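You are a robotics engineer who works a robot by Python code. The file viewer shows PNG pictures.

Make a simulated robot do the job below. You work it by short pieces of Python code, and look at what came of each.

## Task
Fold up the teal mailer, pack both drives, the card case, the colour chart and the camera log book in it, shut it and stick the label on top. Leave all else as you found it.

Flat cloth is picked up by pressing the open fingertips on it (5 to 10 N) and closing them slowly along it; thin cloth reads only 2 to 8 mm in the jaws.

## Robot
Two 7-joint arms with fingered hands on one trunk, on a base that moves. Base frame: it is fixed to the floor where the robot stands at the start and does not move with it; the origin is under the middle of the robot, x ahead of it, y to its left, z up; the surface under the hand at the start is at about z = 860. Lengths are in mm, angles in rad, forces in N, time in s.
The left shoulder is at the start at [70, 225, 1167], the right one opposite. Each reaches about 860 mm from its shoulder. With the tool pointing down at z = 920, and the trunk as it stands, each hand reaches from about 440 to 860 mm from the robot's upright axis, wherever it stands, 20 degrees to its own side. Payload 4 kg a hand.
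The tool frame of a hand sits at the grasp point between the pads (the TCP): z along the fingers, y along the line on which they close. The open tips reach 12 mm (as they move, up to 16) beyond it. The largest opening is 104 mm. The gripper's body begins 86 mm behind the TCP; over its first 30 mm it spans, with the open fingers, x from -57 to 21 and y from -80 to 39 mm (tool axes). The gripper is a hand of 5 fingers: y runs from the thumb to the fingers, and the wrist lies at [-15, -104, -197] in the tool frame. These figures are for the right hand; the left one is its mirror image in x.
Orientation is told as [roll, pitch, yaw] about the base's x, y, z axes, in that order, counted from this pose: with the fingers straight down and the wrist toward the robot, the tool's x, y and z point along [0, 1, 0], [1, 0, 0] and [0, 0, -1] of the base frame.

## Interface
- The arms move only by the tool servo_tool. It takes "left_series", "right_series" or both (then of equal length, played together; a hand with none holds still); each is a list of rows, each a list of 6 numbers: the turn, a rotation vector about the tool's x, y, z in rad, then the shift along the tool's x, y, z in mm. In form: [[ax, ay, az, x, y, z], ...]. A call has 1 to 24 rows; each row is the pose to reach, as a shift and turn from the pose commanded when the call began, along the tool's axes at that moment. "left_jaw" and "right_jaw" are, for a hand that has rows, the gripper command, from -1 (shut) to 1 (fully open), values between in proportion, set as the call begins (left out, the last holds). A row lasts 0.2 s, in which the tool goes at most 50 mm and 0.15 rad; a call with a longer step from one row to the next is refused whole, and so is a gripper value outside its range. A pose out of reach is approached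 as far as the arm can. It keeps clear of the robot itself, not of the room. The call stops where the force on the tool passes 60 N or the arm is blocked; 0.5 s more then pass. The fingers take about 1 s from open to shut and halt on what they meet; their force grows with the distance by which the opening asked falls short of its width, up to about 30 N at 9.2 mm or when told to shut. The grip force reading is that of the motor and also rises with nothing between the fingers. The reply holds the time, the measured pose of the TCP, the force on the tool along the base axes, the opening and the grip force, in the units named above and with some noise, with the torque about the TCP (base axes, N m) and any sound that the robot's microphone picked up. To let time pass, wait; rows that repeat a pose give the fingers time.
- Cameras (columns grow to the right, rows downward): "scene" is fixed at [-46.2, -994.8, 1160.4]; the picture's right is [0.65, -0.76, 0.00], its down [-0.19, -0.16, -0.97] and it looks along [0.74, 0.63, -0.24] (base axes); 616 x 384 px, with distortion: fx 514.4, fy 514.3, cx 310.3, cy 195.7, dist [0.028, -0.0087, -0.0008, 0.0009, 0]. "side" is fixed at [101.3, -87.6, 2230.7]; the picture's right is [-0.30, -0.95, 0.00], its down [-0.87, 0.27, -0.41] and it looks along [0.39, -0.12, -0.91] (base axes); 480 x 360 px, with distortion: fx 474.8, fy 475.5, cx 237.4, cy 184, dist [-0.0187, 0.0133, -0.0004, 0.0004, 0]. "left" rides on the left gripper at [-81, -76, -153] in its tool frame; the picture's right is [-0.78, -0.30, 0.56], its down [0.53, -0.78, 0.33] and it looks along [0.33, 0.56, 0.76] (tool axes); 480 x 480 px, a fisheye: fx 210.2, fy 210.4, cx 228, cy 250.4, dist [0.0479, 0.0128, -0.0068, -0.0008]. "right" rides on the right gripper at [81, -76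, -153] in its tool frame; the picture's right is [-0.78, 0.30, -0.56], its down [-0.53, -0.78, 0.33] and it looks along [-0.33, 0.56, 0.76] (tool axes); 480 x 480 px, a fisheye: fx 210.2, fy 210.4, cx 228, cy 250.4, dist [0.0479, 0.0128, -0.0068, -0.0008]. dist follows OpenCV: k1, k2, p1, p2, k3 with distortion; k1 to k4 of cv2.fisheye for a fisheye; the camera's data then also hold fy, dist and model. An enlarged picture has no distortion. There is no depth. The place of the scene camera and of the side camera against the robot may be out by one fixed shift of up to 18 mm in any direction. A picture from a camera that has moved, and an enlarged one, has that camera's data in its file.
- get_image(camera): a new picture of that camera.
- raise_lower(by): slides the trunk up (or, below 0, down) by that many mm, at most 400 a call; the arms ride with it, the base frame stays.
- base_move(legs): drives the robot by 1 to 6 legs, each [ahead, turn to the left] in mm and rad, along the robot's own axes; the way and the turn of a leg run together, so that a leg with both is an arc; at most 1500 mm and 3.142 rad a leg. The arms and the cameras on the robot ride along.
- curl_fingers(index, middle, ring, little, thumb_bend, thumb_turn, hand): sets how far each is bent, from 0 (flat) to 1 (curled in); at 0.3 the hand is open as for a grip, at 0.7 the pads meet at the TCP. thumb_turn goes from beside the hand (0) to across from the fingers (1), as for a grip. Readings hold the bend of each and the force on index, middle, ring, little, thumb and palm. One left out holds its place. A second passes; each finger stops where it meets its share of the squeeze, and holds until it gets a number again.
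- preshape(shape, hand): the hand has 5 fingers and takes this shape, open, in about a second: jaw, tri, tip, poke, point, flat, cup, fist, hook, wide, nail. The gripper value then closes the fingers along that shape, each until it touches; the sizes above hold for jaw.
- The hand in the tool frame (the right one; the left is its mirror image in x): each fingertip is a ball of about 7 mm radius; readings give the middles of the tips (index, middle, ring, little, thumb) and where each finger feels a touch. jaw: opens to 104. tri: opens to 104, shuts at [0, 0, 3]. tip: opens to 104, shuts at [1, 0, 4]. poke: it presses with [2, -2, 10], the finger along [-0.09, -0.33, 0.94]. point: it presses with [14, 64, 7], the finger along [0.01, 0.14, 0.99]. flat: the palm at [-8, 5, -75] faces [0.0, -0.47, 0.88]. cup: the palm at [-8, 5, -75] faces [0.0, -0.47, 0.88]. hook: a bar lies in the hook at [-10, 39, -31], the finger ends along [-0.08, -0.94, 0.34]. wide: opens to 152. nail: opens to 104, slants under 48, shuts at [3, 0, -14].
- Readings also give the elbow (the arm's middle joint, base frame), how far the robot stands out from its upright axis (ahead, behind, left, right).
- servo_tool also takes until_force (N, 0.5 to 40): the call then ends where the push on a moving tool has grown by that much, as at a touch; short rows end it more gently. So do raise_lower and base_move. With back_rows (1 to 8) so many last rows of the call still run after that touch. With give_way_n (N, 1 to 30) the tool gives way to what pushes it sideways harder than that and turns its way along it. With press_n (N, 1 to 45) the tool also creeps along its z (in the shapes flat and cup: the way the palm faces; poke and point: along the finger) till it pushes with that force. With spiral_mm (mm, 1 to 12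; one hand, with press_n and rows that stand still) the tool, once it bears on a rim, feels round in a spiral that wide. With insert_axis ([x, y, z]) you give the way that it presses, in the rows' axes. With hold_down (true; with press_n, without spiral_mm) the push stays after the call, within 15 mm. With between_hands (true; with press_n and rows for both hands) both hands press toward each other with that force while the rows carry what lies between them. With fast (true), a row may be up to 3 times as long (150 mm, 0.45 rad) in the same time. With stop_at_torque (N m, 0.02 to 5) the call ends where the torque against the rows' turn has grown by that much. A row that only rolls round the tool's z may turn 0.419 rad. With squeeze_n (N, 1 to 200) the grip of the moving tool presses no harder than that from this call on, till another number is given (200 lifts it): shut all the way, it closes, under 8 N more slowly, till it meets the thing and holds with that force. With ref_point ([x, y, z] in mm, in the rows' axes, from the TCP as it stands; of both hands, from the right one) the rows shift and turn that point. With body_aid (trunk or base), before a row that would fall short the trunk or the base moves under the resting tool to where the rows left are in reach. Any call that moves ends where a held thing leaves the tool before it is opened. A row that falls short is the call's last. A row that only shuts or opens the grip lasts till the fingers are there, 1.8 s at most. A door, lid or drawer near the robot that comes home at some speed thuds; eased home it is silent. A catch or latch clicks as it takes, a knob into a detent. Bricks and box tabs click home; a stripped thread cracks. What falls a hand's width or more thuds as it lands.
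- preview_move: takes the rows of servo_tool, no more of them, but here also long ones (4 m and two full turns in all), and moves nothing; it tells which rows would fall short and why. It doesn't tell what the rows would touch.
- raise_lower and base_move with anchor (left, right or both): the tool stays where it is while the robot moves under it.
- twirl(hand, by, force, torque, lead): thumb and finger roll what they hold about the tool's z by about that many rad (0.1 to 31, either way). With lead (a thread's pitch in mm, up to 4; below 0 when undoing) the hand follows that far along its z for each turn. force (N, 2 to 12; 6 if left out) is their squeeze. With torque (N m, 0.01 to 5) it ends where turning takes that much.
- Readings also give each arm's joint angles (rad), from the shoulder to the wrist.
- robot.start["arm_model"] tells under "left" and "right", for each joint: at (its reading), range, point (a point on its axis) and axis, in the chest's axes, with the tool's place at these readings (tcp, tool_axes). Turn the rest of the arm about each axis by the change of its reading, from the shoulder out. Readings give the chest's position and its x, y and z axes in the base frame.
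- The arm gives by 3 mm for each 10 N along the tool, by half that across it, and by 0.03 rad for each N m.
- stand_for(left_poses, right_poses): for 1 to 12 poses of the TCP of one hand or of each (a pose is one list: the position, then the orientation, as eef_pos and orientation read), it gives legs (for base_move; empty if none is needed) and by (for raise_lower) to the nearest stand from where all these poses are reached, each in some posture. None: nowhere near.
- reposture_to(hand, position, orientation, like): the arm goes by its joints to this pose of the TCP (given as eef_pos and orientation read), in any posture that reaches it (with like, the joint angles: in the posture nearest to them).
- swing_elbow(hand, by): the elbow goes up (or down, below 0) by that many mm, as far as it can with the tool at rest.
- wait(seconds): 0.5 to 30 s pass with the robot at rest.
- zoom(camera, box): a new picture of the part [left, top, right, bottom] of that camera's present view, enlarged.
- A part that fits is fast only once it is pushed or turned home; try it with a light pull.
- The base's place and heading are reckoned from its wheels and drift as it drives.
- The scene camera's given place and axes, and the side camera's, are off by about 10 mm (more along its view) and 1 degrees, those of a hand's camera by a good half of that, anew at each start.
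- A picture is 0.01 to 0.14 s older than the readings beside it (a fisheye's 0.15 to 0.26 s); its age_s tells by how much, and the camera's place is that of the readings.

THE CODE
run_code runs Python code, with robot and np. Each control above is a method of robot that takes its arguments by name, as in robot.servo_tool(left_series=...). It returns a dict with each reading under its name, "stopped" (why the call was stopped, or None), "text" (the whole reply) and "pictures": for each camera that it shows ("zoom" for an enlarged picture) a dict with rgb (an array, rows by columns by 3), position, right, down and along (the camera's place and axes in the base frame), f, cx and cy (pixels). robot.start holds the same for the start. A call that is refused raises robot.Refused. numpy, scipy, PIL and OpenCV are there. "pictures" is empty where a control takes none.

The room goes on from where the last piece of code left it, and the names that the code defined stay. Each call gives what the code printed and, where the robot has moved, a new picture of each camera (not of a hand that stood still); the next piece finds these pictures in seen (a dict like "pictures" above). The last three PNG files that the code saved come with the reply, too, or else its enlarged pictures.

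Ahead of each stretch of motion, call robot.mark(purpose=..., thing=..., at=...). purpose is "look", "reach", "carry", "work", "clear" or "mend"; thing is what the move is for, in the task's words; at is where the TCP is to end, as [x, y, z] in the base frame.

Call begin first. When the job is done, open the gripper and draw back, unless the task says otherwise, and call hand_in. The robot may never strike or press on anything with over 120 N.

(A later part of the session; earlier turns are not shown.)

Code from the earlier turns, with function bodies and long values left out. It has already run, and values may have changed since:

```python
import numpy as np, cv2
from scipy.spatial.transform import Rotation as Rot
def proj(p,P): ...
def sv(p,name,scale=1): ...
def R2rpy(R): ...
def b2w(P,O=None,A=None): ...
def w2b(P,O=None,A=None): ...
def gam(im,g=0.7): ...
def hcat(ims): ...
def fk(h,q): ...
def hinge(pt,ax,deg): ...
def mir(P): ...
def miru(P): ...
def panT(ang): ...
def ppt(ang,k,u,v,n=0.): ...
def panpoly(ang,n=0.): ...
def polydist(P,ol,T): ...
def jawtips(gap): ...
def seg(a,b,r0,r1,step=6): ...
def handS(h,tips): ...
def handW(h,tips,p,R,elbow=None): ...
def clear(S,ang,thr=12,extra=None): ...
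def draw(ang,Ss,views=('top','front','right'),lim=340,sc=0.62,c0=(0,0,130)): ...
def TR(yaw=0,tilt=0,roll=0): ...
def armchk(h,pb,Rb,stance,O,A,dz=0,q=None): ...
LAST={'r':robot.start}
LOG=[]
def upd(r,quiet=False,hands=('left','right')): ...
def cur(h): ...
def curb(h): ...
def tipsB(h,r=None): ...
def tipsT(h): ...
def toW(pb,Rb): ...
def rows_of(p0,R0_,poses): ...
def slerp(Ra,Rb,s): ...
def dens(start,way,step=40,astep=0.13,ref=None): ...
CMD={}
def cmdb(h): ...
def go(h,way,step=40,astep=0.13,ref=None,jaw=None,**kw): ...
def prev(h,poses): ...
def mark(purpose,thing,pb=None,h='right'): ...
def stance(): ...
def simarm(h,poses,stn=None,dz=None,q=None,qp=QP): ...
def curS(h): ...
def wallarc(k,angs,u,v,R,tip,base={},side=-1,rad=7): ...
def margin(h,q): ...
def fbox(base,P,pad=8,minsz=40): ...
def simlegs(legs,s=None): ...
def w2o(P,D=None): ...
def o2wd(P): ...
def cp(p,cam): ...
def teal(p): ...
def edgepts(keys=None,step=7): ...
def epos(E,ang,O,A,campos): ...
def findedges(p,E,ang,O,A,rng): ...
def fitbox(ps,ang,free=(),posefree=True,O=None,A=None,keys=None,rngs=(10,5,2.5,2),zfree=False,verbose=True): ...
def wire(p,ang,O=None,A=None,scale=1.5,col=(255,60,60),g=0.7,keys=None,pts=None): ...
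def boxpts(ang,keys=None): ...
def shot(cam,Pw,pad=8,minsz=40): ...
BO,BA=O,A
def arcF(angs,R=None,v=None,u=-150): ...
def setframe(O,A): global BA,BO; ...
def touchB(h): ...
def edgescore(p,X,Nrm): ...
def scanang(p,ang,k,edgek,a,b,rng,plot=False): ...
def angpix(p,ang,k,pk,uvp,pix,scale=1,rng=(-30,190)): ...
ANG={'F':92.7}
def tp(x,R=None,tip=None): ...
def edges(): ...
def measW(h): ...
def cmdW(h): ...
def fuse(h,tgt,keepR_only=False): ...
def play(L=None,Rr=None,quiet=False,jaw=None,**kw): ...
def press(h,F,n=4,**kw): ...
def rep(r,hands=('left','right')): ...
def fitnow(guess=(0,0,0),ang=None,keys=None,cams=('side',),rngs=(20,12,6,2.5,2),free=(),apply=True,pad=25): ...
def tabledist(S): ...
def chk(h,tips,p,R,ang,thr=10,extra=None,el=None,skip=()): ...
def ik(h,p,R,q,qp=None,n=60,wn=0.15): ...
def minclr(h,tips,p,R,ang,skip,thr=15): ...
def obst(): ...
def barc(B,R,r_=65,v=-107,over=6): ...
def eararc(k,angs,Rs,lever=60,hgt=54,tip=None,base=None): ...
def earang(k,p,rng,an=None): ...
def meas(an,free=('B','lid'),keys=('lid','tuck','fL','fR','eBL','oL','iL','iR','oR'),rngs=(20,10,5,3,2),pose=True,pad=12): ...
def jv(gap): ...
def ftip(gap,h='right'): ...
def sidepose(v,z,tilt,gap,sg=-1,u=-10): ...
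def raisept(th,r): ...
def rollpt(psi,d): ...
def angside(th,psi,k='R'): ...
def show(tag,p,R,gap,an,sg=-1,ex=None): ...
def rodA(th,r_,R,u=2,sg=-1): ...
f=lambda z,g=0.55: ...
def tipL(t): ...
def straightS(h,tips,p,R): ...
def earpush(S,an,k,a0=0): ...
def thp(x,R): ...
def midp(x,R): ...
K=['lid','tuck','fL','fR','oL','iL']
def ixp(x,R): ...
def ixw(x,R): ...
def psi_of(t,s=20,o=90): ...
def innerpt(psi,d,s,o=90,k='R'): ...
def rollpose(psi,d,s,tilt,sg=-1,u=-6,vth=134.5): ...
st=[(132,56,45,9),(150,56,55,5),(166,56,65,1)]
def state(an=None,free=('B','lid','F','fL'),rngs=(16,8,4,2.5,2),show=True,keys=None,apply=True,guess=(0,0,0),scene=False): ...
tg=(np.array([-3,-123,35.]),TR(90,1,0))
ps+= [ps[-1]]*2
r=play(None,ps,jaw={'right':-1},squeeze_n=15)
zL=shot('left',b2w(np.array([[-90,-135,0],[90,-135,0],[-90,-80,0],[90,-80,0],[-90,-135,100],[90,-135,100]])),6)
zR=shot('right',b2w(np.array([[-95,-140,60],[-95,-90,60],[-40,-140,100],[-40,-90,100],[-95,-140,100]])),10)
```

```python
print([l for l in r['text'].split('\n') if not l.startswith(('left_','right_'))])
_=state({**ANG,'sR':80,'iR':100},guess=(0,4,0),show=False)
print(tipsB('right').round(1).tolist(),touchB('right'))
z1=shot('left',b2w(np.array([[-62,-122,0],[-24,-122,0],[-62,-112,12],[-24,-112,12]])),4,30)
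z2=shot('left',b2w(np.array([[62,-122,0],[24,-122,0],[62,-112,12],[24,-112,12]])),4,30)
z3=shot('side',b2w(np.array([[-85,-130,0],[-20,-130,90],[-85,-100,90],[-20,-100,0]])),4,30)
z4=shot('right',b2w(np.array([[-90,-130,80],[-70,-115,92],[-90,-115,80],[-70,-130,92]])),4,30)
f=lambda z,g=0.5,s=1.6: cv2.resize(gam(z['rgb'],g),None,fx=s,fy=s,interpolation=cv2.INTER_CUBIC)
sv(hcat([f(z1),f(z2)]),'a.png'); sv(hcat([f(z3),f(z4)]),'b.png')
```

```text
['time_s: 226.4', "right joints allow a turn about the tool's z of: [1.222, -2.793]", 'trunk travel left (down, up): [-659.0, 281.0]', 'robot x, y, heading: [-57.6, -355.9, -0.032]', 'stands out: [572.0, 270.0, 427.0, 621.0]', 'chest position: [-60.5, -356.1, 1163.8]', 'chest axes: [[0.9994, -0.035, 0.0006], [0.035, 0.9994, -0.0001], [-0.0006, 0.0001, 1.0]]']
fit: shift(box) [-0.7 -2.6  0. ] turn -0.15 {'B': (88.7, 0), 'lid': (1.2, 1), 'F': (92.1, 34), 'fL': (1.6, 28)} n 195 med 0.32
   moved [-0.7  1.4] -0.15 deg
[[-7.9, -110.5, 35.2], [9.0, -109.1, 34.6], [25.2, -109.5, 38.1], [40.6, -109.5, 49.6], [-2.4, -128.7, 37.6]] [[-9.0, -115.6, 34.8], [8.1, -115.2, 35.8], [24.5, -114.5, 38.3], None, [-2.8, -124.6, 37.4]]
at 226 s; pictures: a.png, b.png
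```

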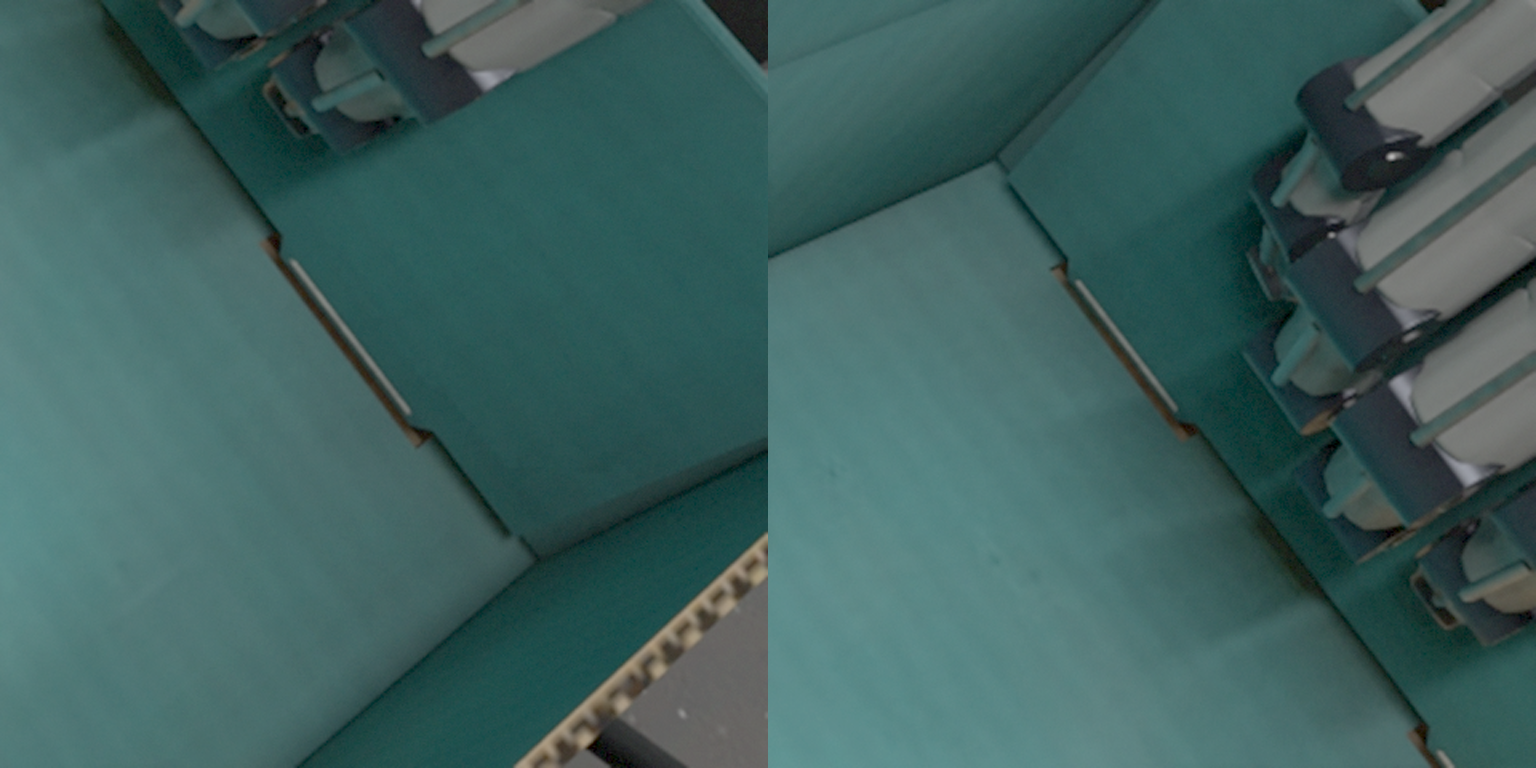

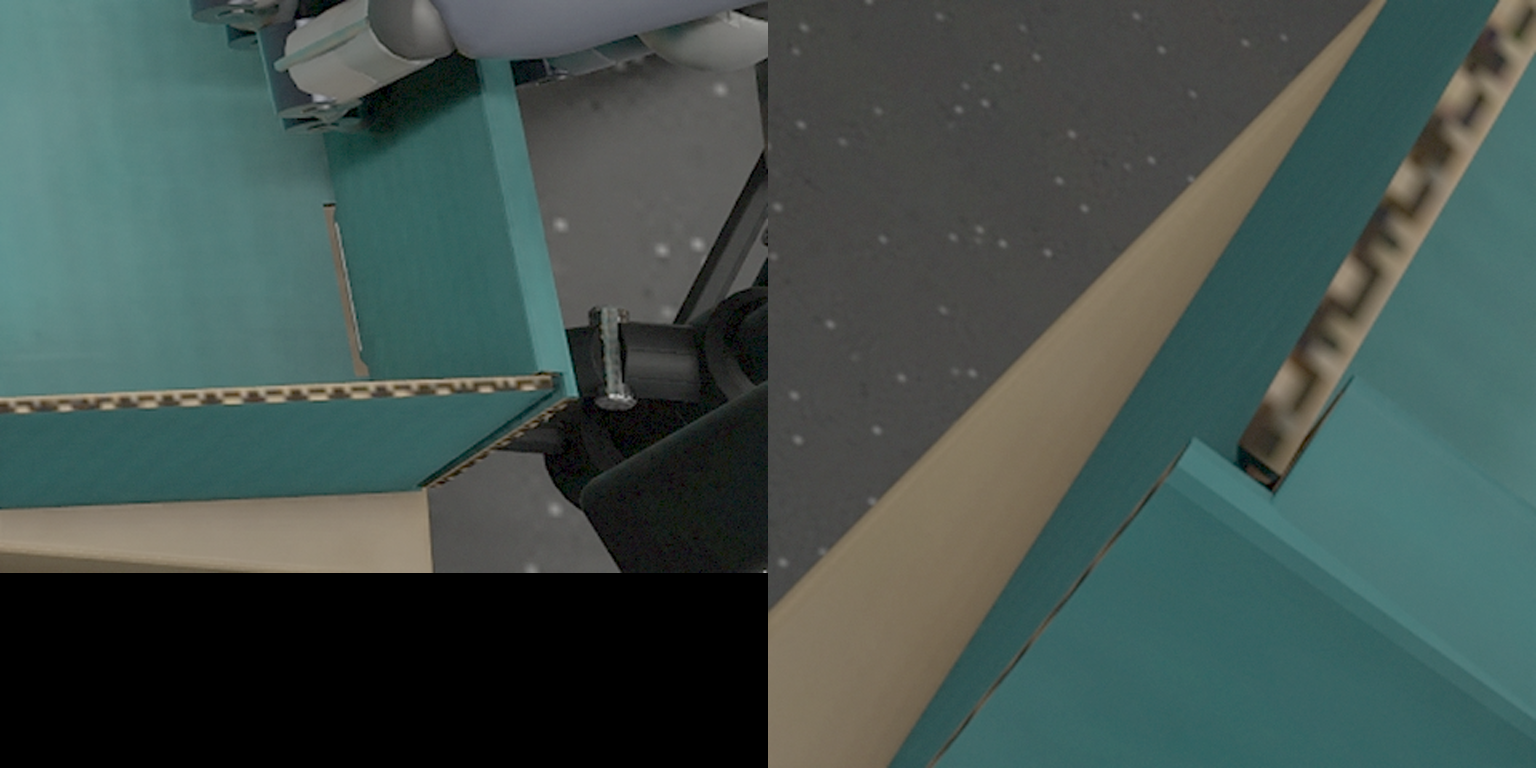

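```python
print(r['text']); print(set().union(*[set(x) for x in LOG]))
def spinefit(z,rng=range(50,105,10)):
    ims=[]
    for s in rng:
        an={**ANG,'oR':90,'sR':s,'iR':180-s}
        print(s,[((proj(z,b2w(ppt(an,k,u,v,n)))+.5)*1.6-.5).round().tolist() for k,u,v,n in (('oR',-83,-209.5,-1.4),('sR',-79,-209.5,-1.4),('sR',-79,-216.5,-1.4),('F',-165,-123.3,-1.4))])
spinefit(z4)
an={**ANG,'oR':90,'sR':90,'iR':90}
for s in (70,80,90):
    an={**ANG,'oR':90,'sR':s,'iR':180-s}
    print(s,[((proj(z1,b2w(X))+.5)*1.6-.5).round().tolist() for X in (ppt(an,'iR',-75.7,-297.5,-1.4),ppt(an,'iR',-29,-297.5,-1.4),np.array([-28,-117.3,2.8]),np.array([-58,-117.3,2.8]),np.array([-80,-122,2.8]))])
```

```text
time_s: 226.4
left_eef_pos: [424.5, -408.9, 1050.7]
left_orientation: [-0.959, 0.005, -0.49]
left_wrist_force: [1.3, -0.5, 0.0]
left_mean force: [0.31, -0.12, 0.07]
left_wrist_torque: [0.03, 0.02, 0.0]
left_finger_gap: 99.0
left_finger_force: 0.2
left_shape: wide
left_bend: [0.31, 0.3, 0.3, 0.3, 0.34, 0.97]
left_finger forces: [0.2, 0.0, 0.0, 0.1, 0.0, 0.0]
left_fingertips: [[-6.2, 59.2, 2.7], [11.4, 59.1, 4.2], [27.9, 60.5, 0.3], [43.0, 56.3, -19.0], [-0.8, -60.3, 1.0]]
left_joint angles: [0.812, 0.428, -0.599, 1.916, 1.312, -1.203, 0.876]
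left_elbow: [253.6, -15.4, 967.1]
right_eef_pos: [309.0, -654.2, 896.6]
right_orientation: [-0.006, -0.017, 1.317]
right_wrist_force: [-1.0, -1.1, 7.4]
right_mean force: [-0.87, -0.8, 7.23]
right_wrist_torque: [0.02, 0.01, 0.01]
right_finger_gap: 17.8
right_finger_force: 15.2
right_shape: jaw
right_bend: [0.68, 0.66, 0.66, 0.66, 0.65, 1.0]
right_finger forces: [5.3, 1.1, 1.4, 0.0, 9.1, 0.0]
right_fingertips: [[5.3, 12.9, 1.9], [-11.6, 14.2, 2.6], [-27.9, 13.8, -0.8], [-43.3, 13.9, -12.2], [-0.2, -5.3, -0.8]]
right_touch: [[6.4, 7.8, 2.2], [-10.7, 8.2, 1.3], [-27.1, 8.8, -1.1], -, [0.2, -1.2, -0.5]]
right_joint angles: [0.843, 1.503, -1.056, 2.11, 1.951, -0.96, -0.955]
right_elbow: [28.8, -911.5, 1147.4]
right joints allow a turn about the tool's z of: [1.222, -2.793]
trunk travel left (down, up): [-659.0, 281.0]
robot x, y, heading: [-57.6, -355.9, -0.032]
stands out: [572.0, 270.0, 427.0, 621.0]
chest position: [-60.5, -356.1, 1163.8]
chest axes: [[0.9994, -0.035, 0.0006], [0.035, 0.9994, -0.0001], [-0.0006, 0.0001, 1.0]]
{'left_eef_pos', 'right_wrist_torque', 'left_wrist_force', 'right_fingertips', 'right_elbow', 'stopped in row 5 (left hand)', 'right_wrist_force', 'time_s', 'left_still pressing with', 'left_mean force', 'left_shape', 'right_mean force', "left joints allow a turn about the tool's z of", 'left_finger_gap', 'stopped', 'chest position', 'chest axes', 'right_eef_pos', 'stands out', 'left_orientation', 'trunk travel left (down, up)', 'left_elbow', 'left_fingertips', 'left_finger_force', 'stopped in row 5 (right hand)', 'right_finger_gap', 'left_touch', "right joints allow a turn about the tool's z of", 'right_orientation', 'right_finger_force', 'robot x, y, heading', 'stopped in row 3 (right hand)', 'text', 'right_touch', 'right_shape', 'left_finger forces',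 'left_bend', 'right_bend', 'right_joint angles', 'left_joint angles', 'right_finger forces', 'left_wrist_torque'}
50 [[273.0, 441.0], [369.0, 477.0], [462.0, 342.0], [387.0, 411.0]]
60 [[273.0, 441.0], [372.0, 472.0], [462.0, 339.0], [387.0, 411.0]]
70 [[273.0, 441.0], [375.0, 468.0], [459.0, 341.0], [387.0, 411.0]]
80 [[273.0, 441.0], [378.0, 463.0], [454.0, 347.0], [387.0, 411.0]]
90 [[273.0, 441.0], [380.0, 459.0], [446.0, 356.0], [387.0, 411.0]]
100 [[273.0, 441.0], [383.0, 456.0], [436.0, 369.0], [387.0, 411.0]]
70 [[534.0, 575.0], [309.0, 284.0], [287.0, 288.0], [428.0, 472.0], [554.0, 598.0]]
80 [[527.0, 578.0], [303.0, 287.0], [287.0, 288.0], [428.0, 472.0], [554.0, 598.0]]
90 [[521.0, 581.0], [297.0, 291.0], [287.0, 288.0], [428.0, 472.0], [554.0, 598.0]]
at 226 s; pictures: none, as the robot has not moved
```

```python
CMD.pop('right',None)
p,R=curb('right'); tg=(p+[0,1.5,1.5],R)
mark('work','right side wall of the mailer',tg[0],'right')
r=play(None,[tg]*3,jaw={'right':jv(22)})
print(tipsB('right').round(1).tolist(),r['right_finger_force'])
z1=shot('left',b2w(np.array([[-62,-122,0],[-24,-122,0],[-62,-112,12],[-24,-112,12]])),8,30)
z4=shot('right',b2w(np.array([[-90,-130,80],[-70,-115,92],[-90,-115,80],[-70,-130,92]])),8,30)
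sv(hcat([f(z1),f(z4)]),'a.png')
```

```text
t=227.5 stopped=None
  L [ 47.2 143.2 191. ] F [0.1 0.3 0. ] gap 99.0 ff [0.0, 0.1, 0.0, 0.1, 0.1, 0.0] q [ 0.81  0.43 -0.6   1.92  1.31 -1.2   0.88]
  R [  -3.9 -122.9   39.7] F [-0.3  0.4  0.5] gap 21.9 ff [0.8, 0.4, 0.4, 0.0, 1.2, 0.0] q [ 0.84  1.5  -1.05  2.12  1.95 -0.96 -0.94]
[[-9.4, -107.1, 37.4], [6.4, -106.8, 37.9], [23.5, -107.6, 40.7], [38.9, -106.4, 51.9], [-3.5, -132.7, 38.6]] 0.1
at 227 s; pictures: scene, right, side, a.png
```

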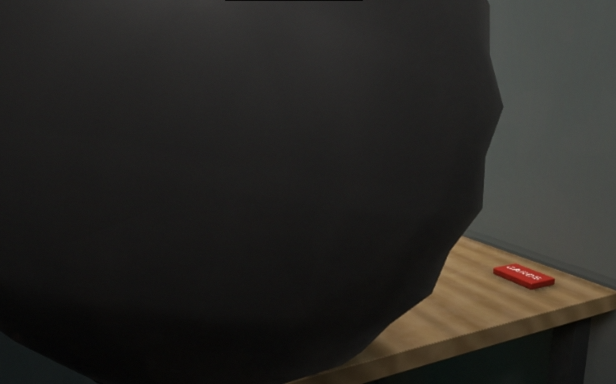

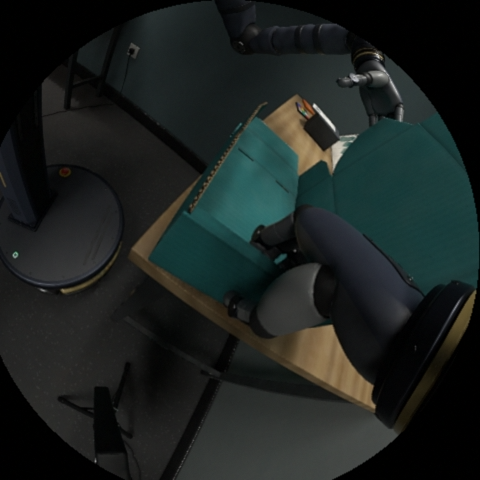

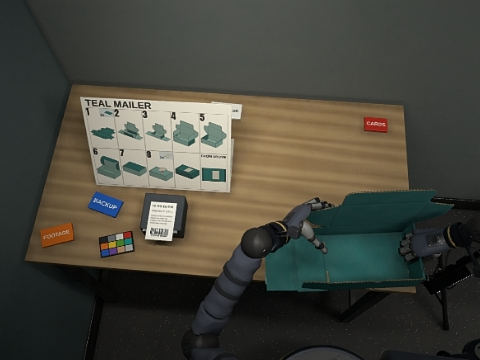

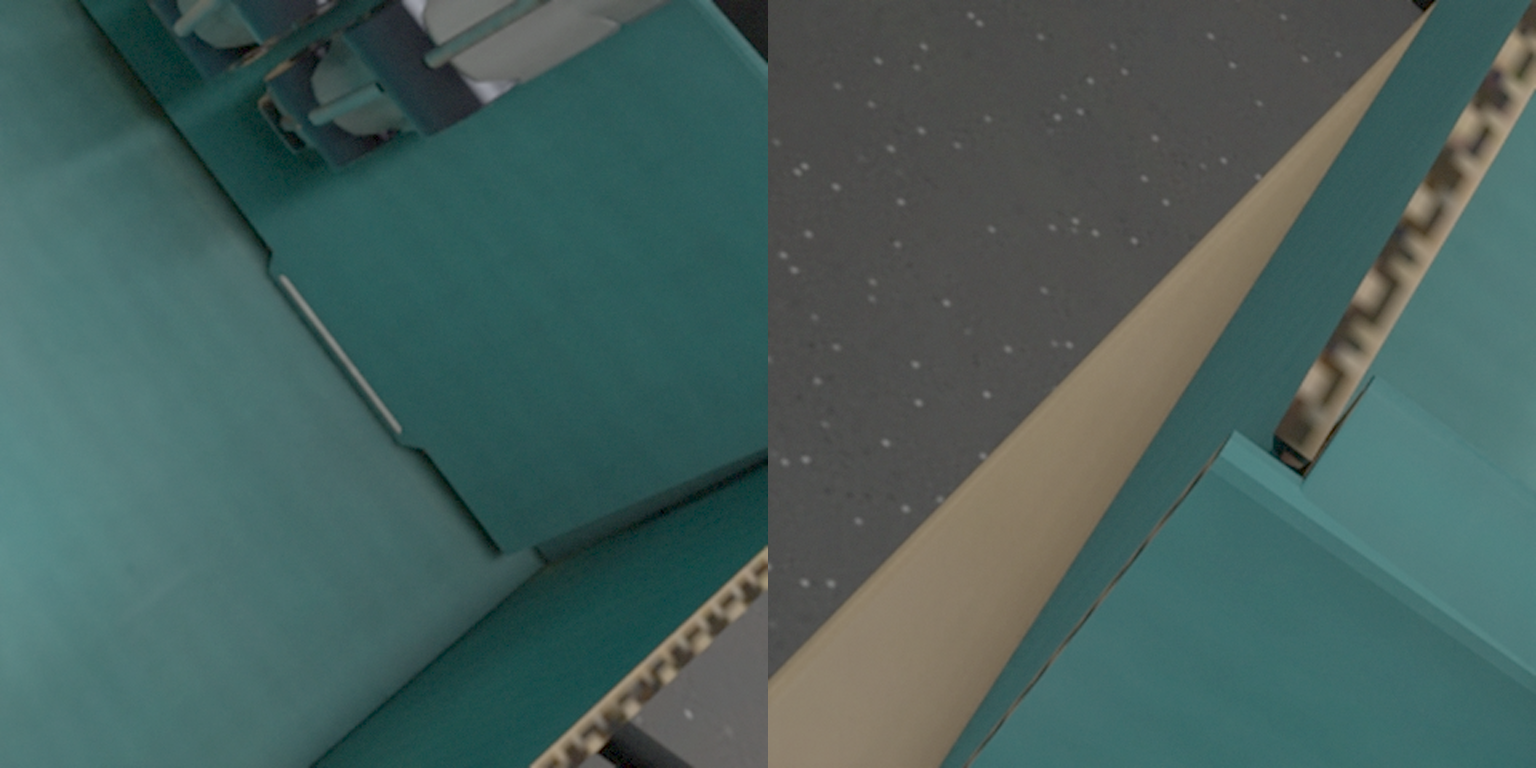

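```python
CMD.pop('right',None)
p,R=curb('right'); print(p)
Rp=TR(90,11,0)
way=[(np.array([p[0],-121,25.]),Rp,5),(np.array([p[0],-121,13.]),Rp,2.5)]
mark('work','right side wall of the mailer',way[-1][0],'right')
r=go('right',way,astep=0.06,jaw=-1,squeeze_n=4,until_force=9)
print(tipsB('right').round(1).tolist(),touchB('right'))
z1=shot('left',b2w(np.array([[-62,-122,0],[-24,-122,0],[-62,-112,12],[-24,-112,12]])),8,30)
z4=shot('right',b2w(np.array([[-90,-130,80],[10,-115,112],[-90,-115,80],[10,-130,72]])),8,30)
sv(hcat([f(z1),f(z4)]),'a.png')
```

```text
[  -3.9 -122.9   39.7]
t=229.5 stopped=None
  L [ 46.7 143.3 191. ] F [ 0.1 -0.5 -0.4] gap 99.0 ff [0.4, 0.1, 0.0, 0.0, 0.0, 0.1] q [ 0.81  0.43 -0.6   1.92  1.31 -1.2   0.88]
  R [  -1.5 -120.8   14.9] F [-0.6 -1.   7. ] gap 17.5 ff [0.3, 0.3, 0.3, 4.6, 4.2, 0.6] q [ 0.74  1.52 -1.1   2.03  2.22 -0.82 -1.28]
[[-8.5, -103.6, 15.7], [9.0, -103.0, 14.6], [25.7, -104.9, 17.7], [41.3, -106.5, 29.5], [-1.1, -132.9, 9.6]] [[-7.8, -110.7, 13.6], [9.2, -110.6, 13.9], [25.5, -110.8, 16.6], [46.5, -117.9, 87.7], [-1.8, -126.9, 9.1]]
at 230 s; pictures: scene, right, side, a.png
```

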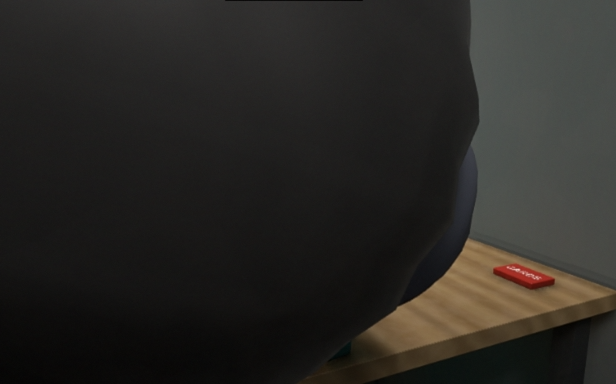

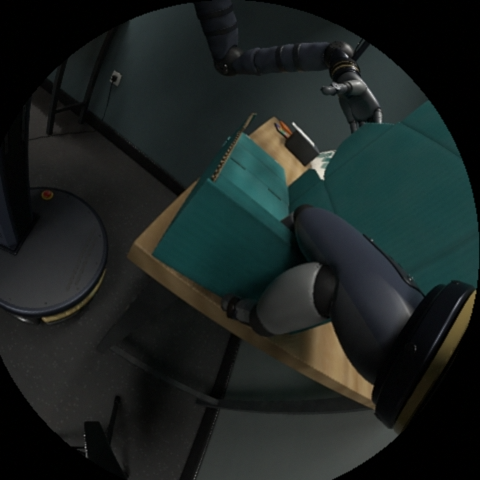

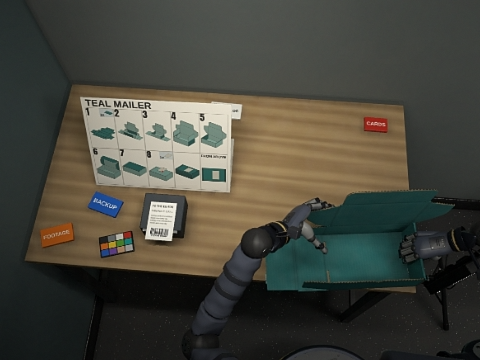

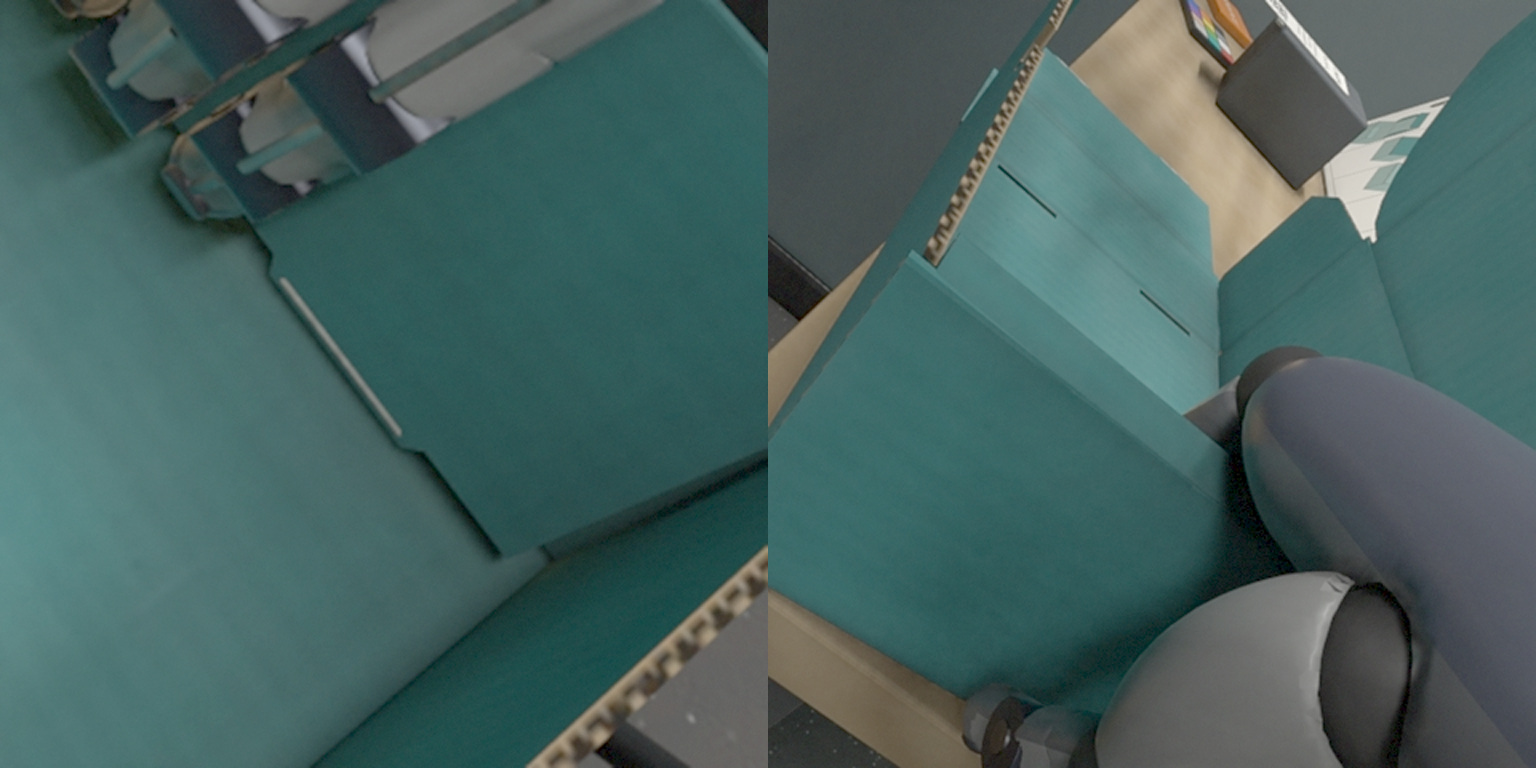

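```python
CMD.pop('right',None)
p,R=cmdb('right'); tt=tipsB('right')[4]
def turnabout(p,R,c,rv_):
    Q=Rot.from_rotvec(np.radians(rv_)).as_matrix(); return c+Q@(p-c),Q@R
ps=[(p,R),(p,R)]+[turnabout(p,R,tt,[0,a,0]) for a in (1,2,3,3,3,3)]
print((ps[-1][0]+ps[-1][1]@(R.T@(np.array([46.5,-117.9,87.7])-p))).round(1))
r=play(None,ps,jaw={'right':-1},squeeze_n=14,press_n=20)
print(tipsB('right').round(1).tolist(),touchB('right'))
z1=shot('left',b2w(np.array([[-62,-122,0],[-24,-122,0],[-62,-112,12],[-24,-112,12]])),8,30)
z4=shot('right',b2w(np.array([[-90,-130,80],[10,-115,112],[-90,-115,80],[10,-130,72]])),8,30)
sv(hcat([f(z1),f(z4)]),'a.png')
```

```text
[  50.5 -117.9   85.1]
t=231.6 stopped=None
  L [ 44.  142.9 190.9] F [ 1.3 -0.3  0.1] gap 95.1 ff [1.7, 0.0, 0.1, 0.0, 0.0, 0.0] q [ 0.81  0.43 -0.6   1.92  1.31 -1.2   0.88]
  R [  -3.1 -121.2   13.1] F [-4.  -4.9 19.1] gap 16.4 ff [2.4, 0.0, 0.4, 7.4, 12.3, 12.2] q [ 0.74  1.51 -1.1   2.01  2.21 -0.85 -1.27]
[[-9.0, -109.8, 13.7], [7.9, -108.3, 13.5], [23.9, -110.2, 14.0], [38.6, -108.6, 26.7], [-2.5, -128.3, 10.9]] [[-9.0, -114.3, 14.1], None, [23.6, -116.2, 14.3], [46.9, -120.1, 87.9], [-2.3, -125.1, 10.8]]
at 233 s; pictures: scene, left, side, a.png
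```

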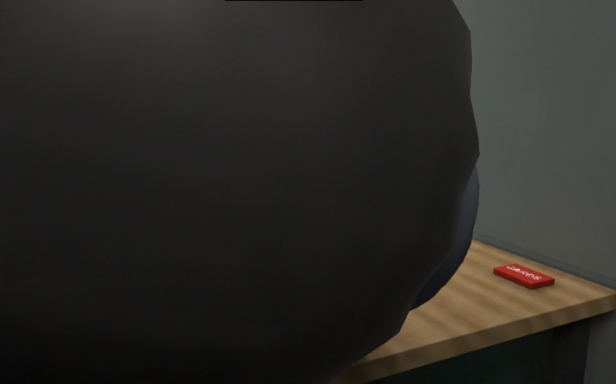

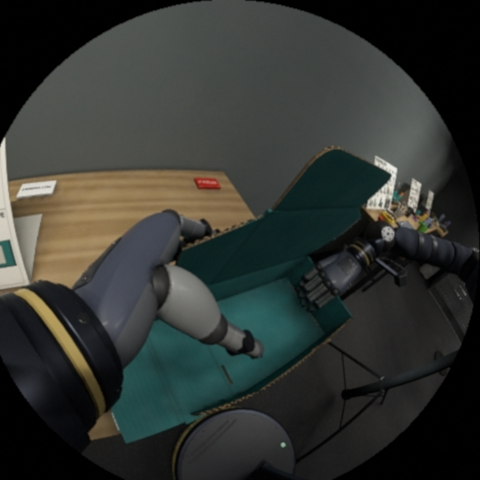

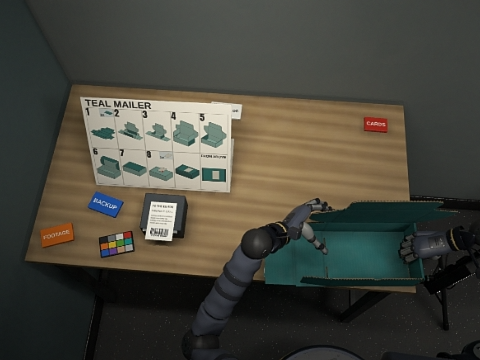

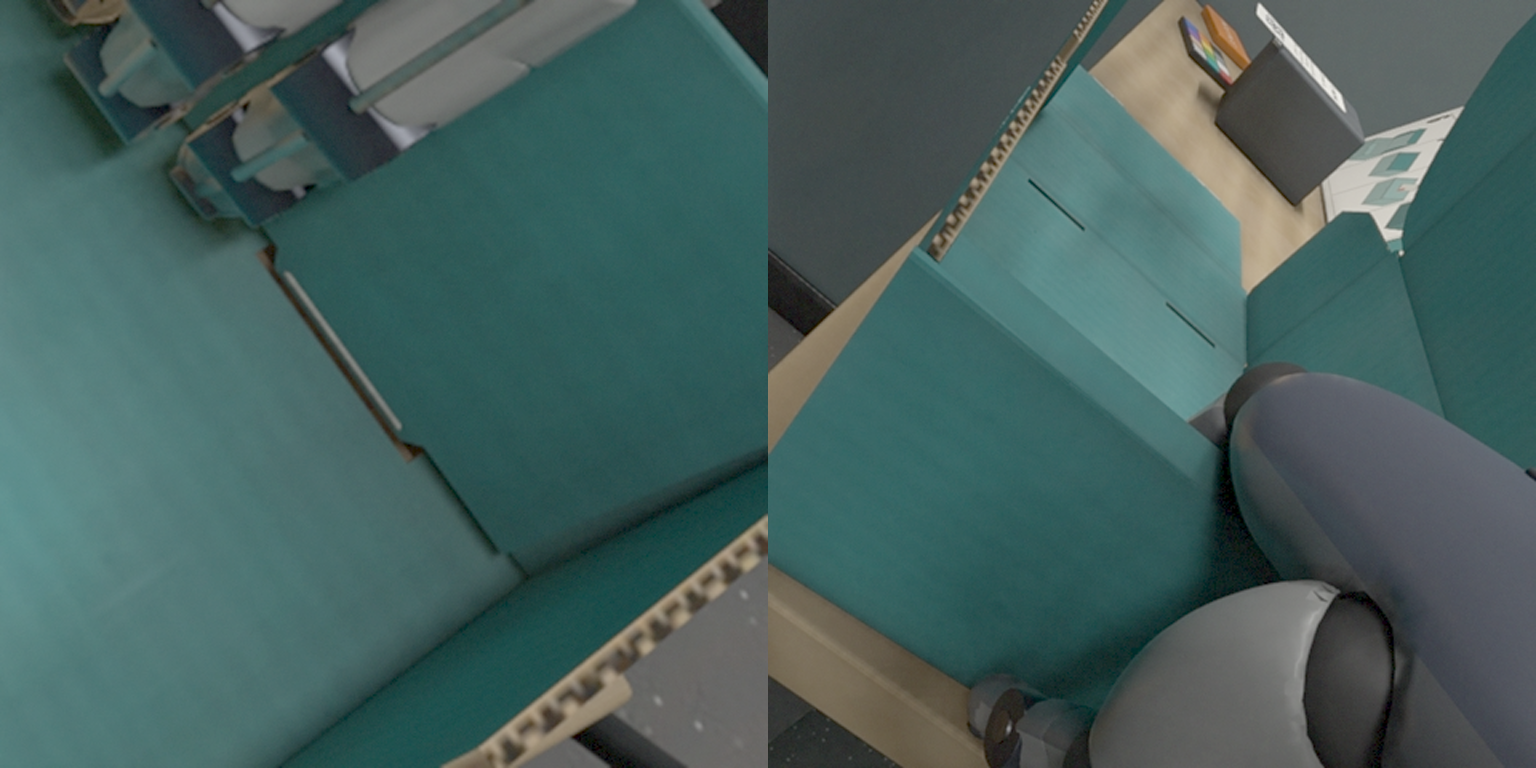

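```python
_=state({**ANG,'sR':68,'iR':112,'lid':15,'fL':8},guess=(4,1,-2.5),show=True,rngs=(25,16,8,4,2.5,2))
print(tipsB('right').round(1).tolist(),touchB('right'))
zs=[shot('left',b2w(np.array([[-60,-122,0],[-26,-122,0],[-60,-114,8],[-26,-114,8]])),2,20),
    shot('left',b2w(np.array([[82,-122,0],[46,-122,0],[82,-114,8],[46,-114,8]])),2,20),
    shot('side',b2w(np.array([[-60,-122,0],[-26,-122,0],[-60,-114,8],[-26,-114,8]])),4,30),
    shot('right',b2w(np.array([[-90,-130,80],[-70,-115,92],[-90,-115,80],[-70,-130,92]])),8,30),
    shot('left',b2w(np.array([[-90,-130,70],[-60,-115,92],[-90,-115,70],[-60,-130,92]])),4,20),
    shot('left',b2w(np.array([[90,-130,70],[60,-115,92],[90,-115,70],[60,-130,92]])),4,20)]
g_=lambda z: cv2.resize(gam(z['rgb'],.5),None,fx=1.2,fy=1.2,interpolation=cv2.INTER_CUBIC)
sv(hcat([g_(z) for z in zs[:3]]),'b.png'); sv(hcat([g_(z) for z in zs[3:]]),'c.png')
print([w2b(z['position']).round() for z in zs])
```

```text
fit: shift(box) [3.2 0.5 0. ] turn -0.10 {'B': (88.9, 0), 'lid': (8.0, 1), 'F': (91.3, 35), 'fL': (3.8, 22)} n 166 med 0.43
   moved [7.2 1.4] -2.60 deg
[[-11.1, -111.8, 13.7], [5.7, -109.5, 13.5], [21.7, -110.7, 14.0], [36.4, -108.5, 26.7], [-3.8, -130.0, 10.9]] [[-11.0, -116.3, 14.1], None, [21.7, -116.8, 14.3], [45.2, -119.6, 87.9], [-3.8, -126.8, 10.8]]
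[array([-31., 240., 346.]), array([-31., 240., 346.]), array([-366.,  358., 1360.]), array([ -78., -227.,  140.]), array([-31., 240., 346.]), array([-31., 240., 346.])]
at 239 s; pictures: a.png, b.png, c.png
```

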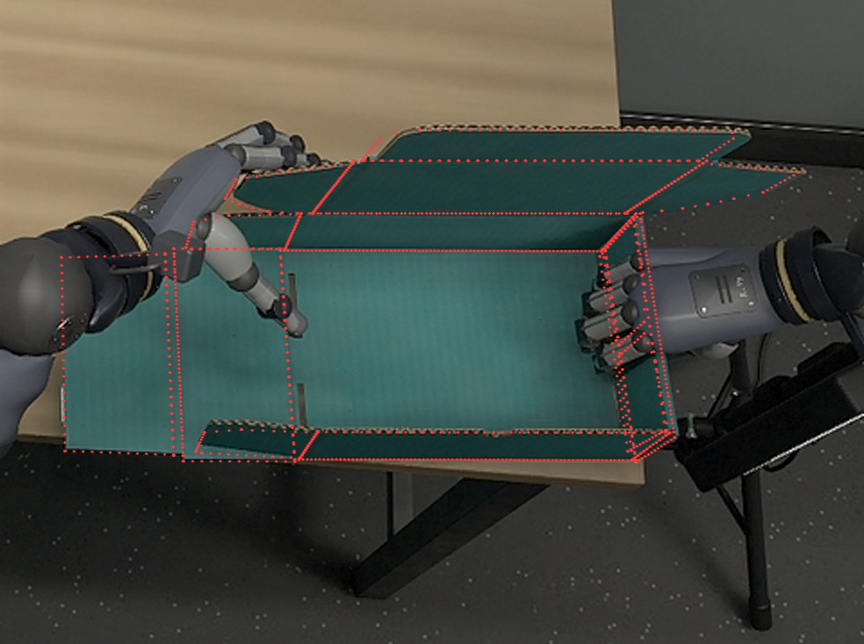

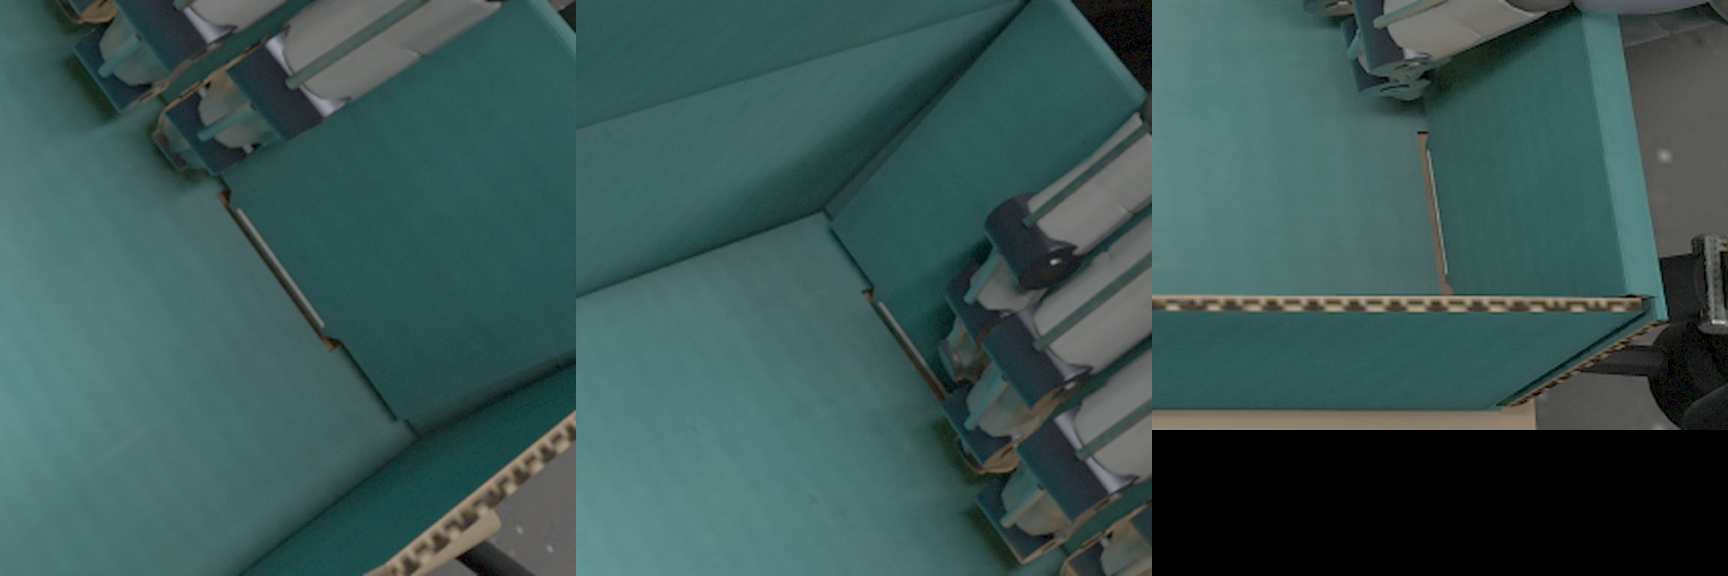

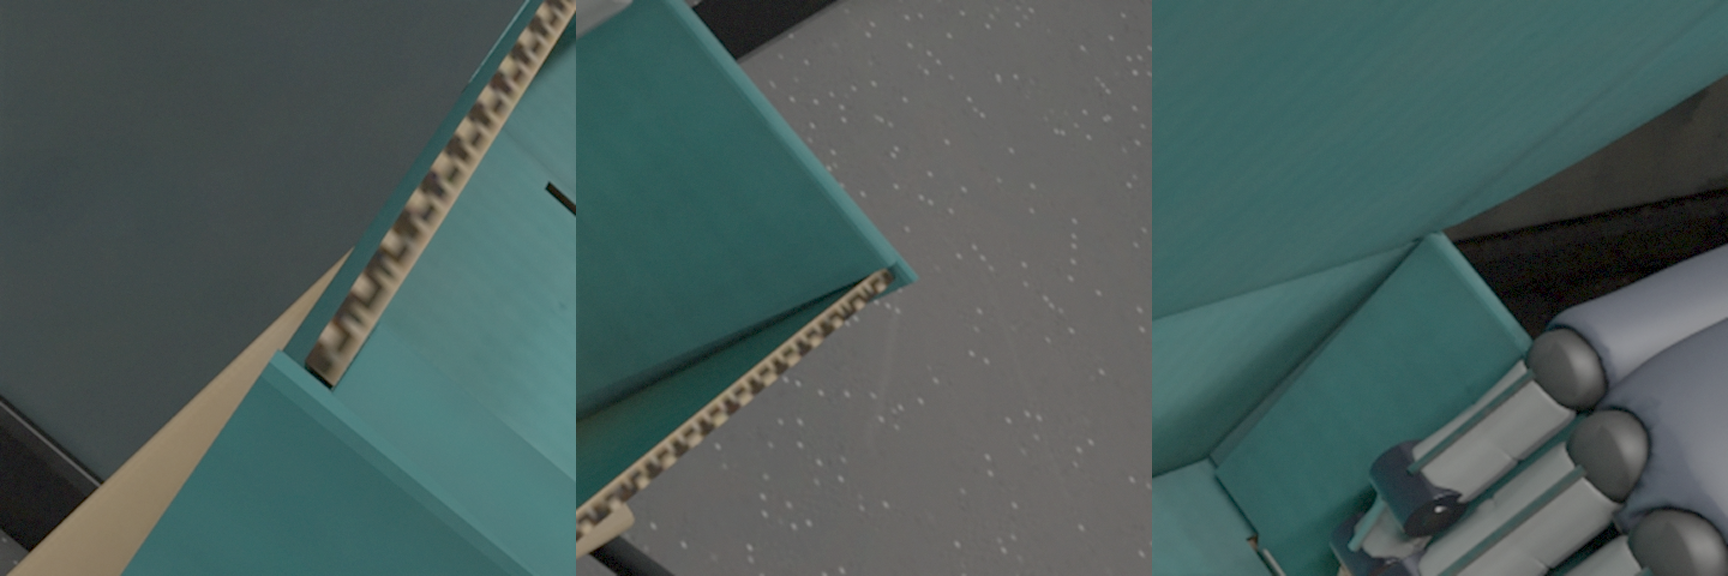

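```python
CMD.clear()
pr,Rr_=curb('right'); print(pr,np.degrees(R2rpy(Rr_)),cmdb('right')[0])
pl_,Rl=curb('left'); print(pl_,np.degrees(R2rpy(Rl)))
tgR=(pr+[0,-1.0,1.8],Rr_)
wayL=[(pl_+[14,30,0],Rl),(pl_+[8,62,-6],Rl)]
psL=dens(cmdb('left'),wayL,22); psR=dens(cmdb('right'),[tgR],3.5)
mark('mend','right side wall of the mailer',tgR[0],'right')
r=play(psL,psR,jaw={'right':jv(26)})
print(tipsB('right').round(1).tolist(),touchB('right'))
z1=shot('left',b2w(np.array([[-60,-122,0],[-26,-122,0],[-60,-114,8],[-26,-114,8]])),2,20)
z3=shot('side',b2w(np.array([[-60,-122,0],[-26,-122,0],[-60,-114,8],[-26,-114,8]])),4,30)
sv(hcat([f(z1),f(z3)]),'a.png')
```

```text
[  -4.7 -122.9   13.1] [  1.3 -10.7  92.8] [  -4.2 -121.6    7.4]
[ 30.3 143.  190.9] [-54.9   0.  -10.7]
t=241.2 stopped=None
  L [ 39.7 206.  184. ] F [-0.5 -0.3  0. ] gap 98.0 ff [0.1, 0.1, 0.0, 0.0, 0.0, 0.0] q [ 0.79  0.52 -0.51  1.84  1.46 -1.23  0.71]
  R [  -4.  -123.2   13.4] F [-0.7  2.4  4.7] gap 24.0 ff [0.4, 0.4, 0.0, 2.2, 0.1, 3.1] q [ 0.74  1.51 -1.1   2.01  2.2  -0.85 -1.25]
[[-10.6, -106.3, 14.9], [5.8, -106.1, 14.4], [22.6, -105.9, 15.7], [37.8, -102.9, 27.3], [-2.9, -135.9, 10.2]] [None, None, None, [45.0, -118.3, 86.2], None]
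at 242 s; pictures: scene, right, left, side, a.png
```

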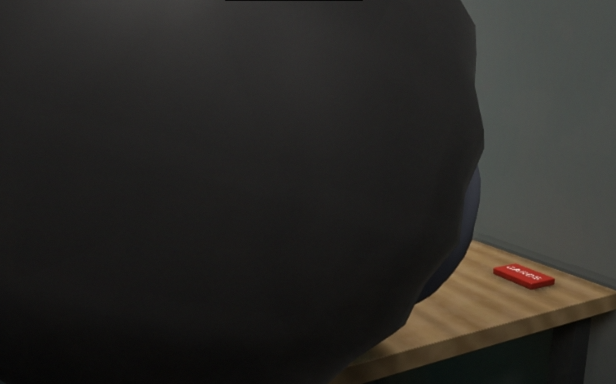

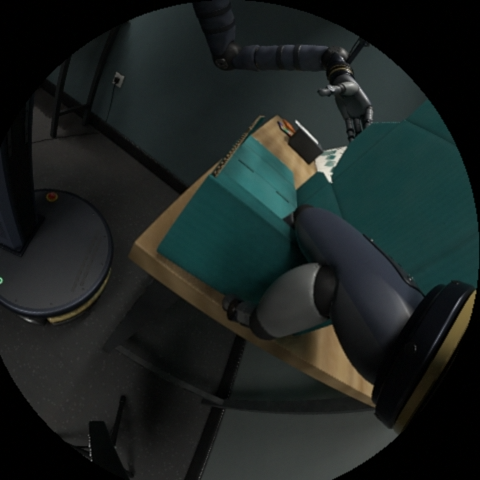

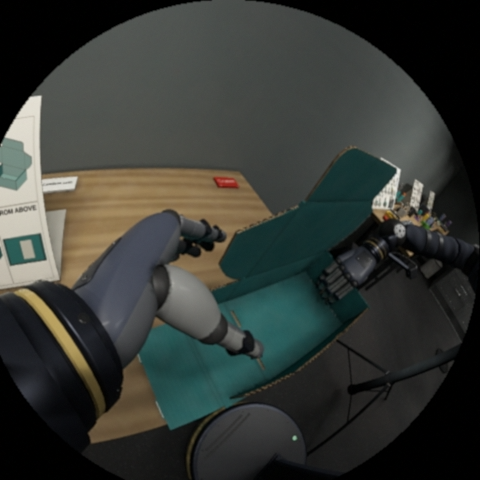

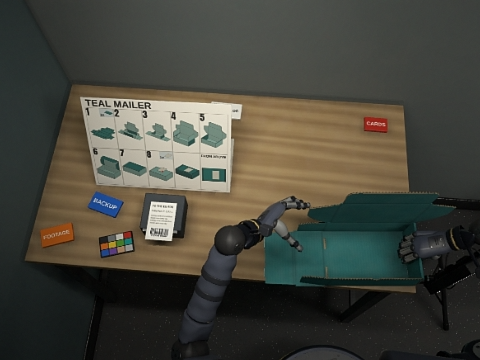

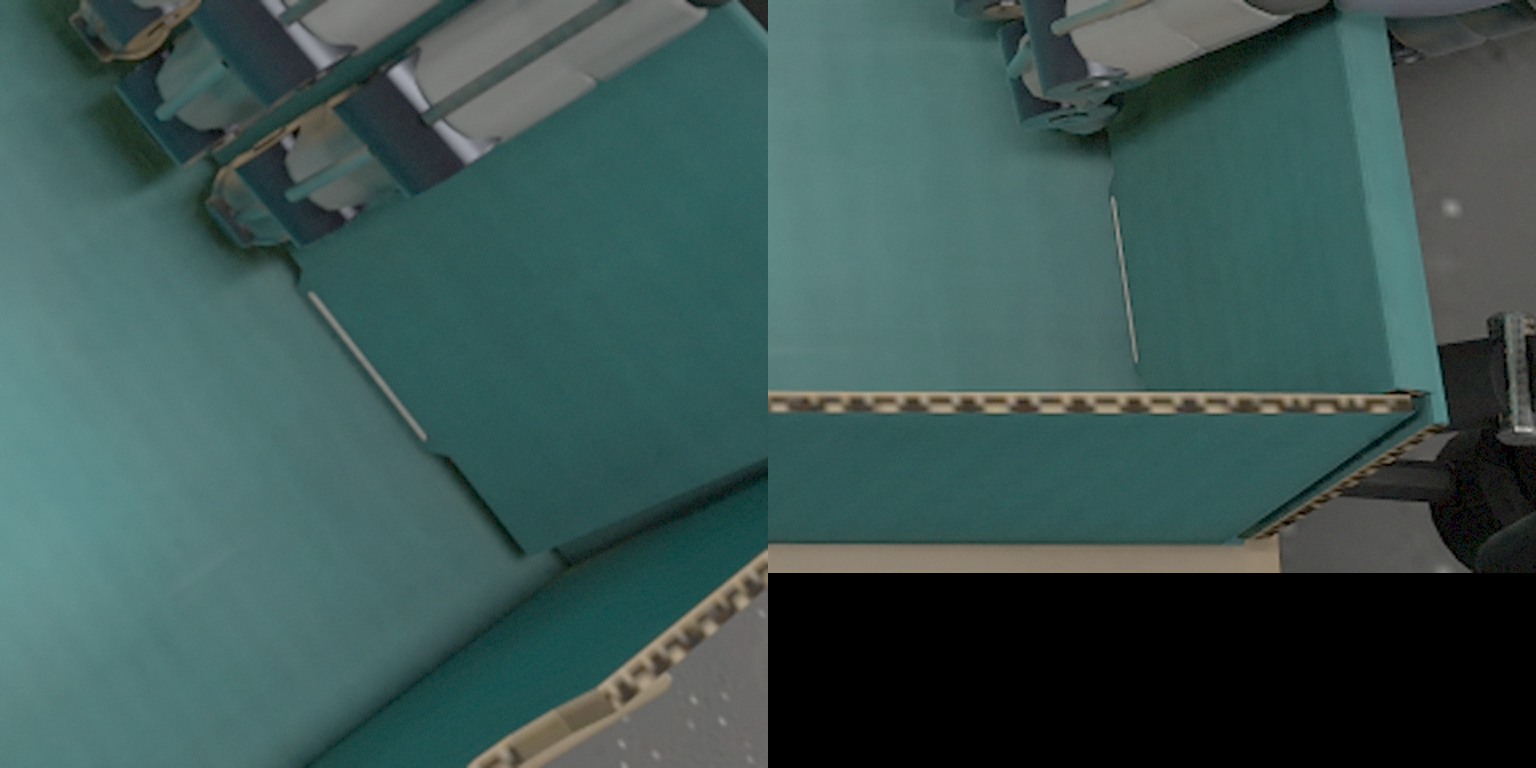

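```python
CMD.pop('right',None)
mark('work','right side wall of the mailer',curb('right')[0],'right')
r=press('right',28,n=5)
print(tipsB('right').round(1).tolist(),touchB('right'))
z1=shot('left',b2w(np.array([[-60,-122,0],[-26,-122,0],[-60,-114,8],[-26,-114,8]])),2,20)
z3=shot('side',b2w(np.array([[-60,-122,0],[-26,-122,0],[-60,-114,8],[-26,-114,8]])),4,30)
sv(hcat([f(z1),f(z3)]),'a.png')
```

```text
t=244.3 stopped=None
  L [ 37.4 206.  183.4] F [ 0.2 -0.1  0.1] gap 98.0 ff [0.0, 0.1, 0.0, 0.1, 0.0, 0.1] q [ 0.79  0.52 -0.51  1.84  1.46 -1.23  0.71]
  R [  -3.9 -122.4   13.2] F [ 0.8 -3.5 22.5] gap 25.1 ff [0.0, 0.1, 0.0, 2.8, 16.1, 8.7] q [ 0.74  1.5  -1.09  2.01  2.19 -0.85 -1.25]
[[-10.5, -105.5, 14.6], [6.0, -105.4, 14.2], [22.7, -105.3, 15.6], [38.0, -104.5, 28.4], [-2.9, -134.9, 9.6]] [None, None, None, [45.1, -117.5, 87.3], [-7.3, -135.4, 1.3]]
at 245 s; pictures: scene, side, a.png
```

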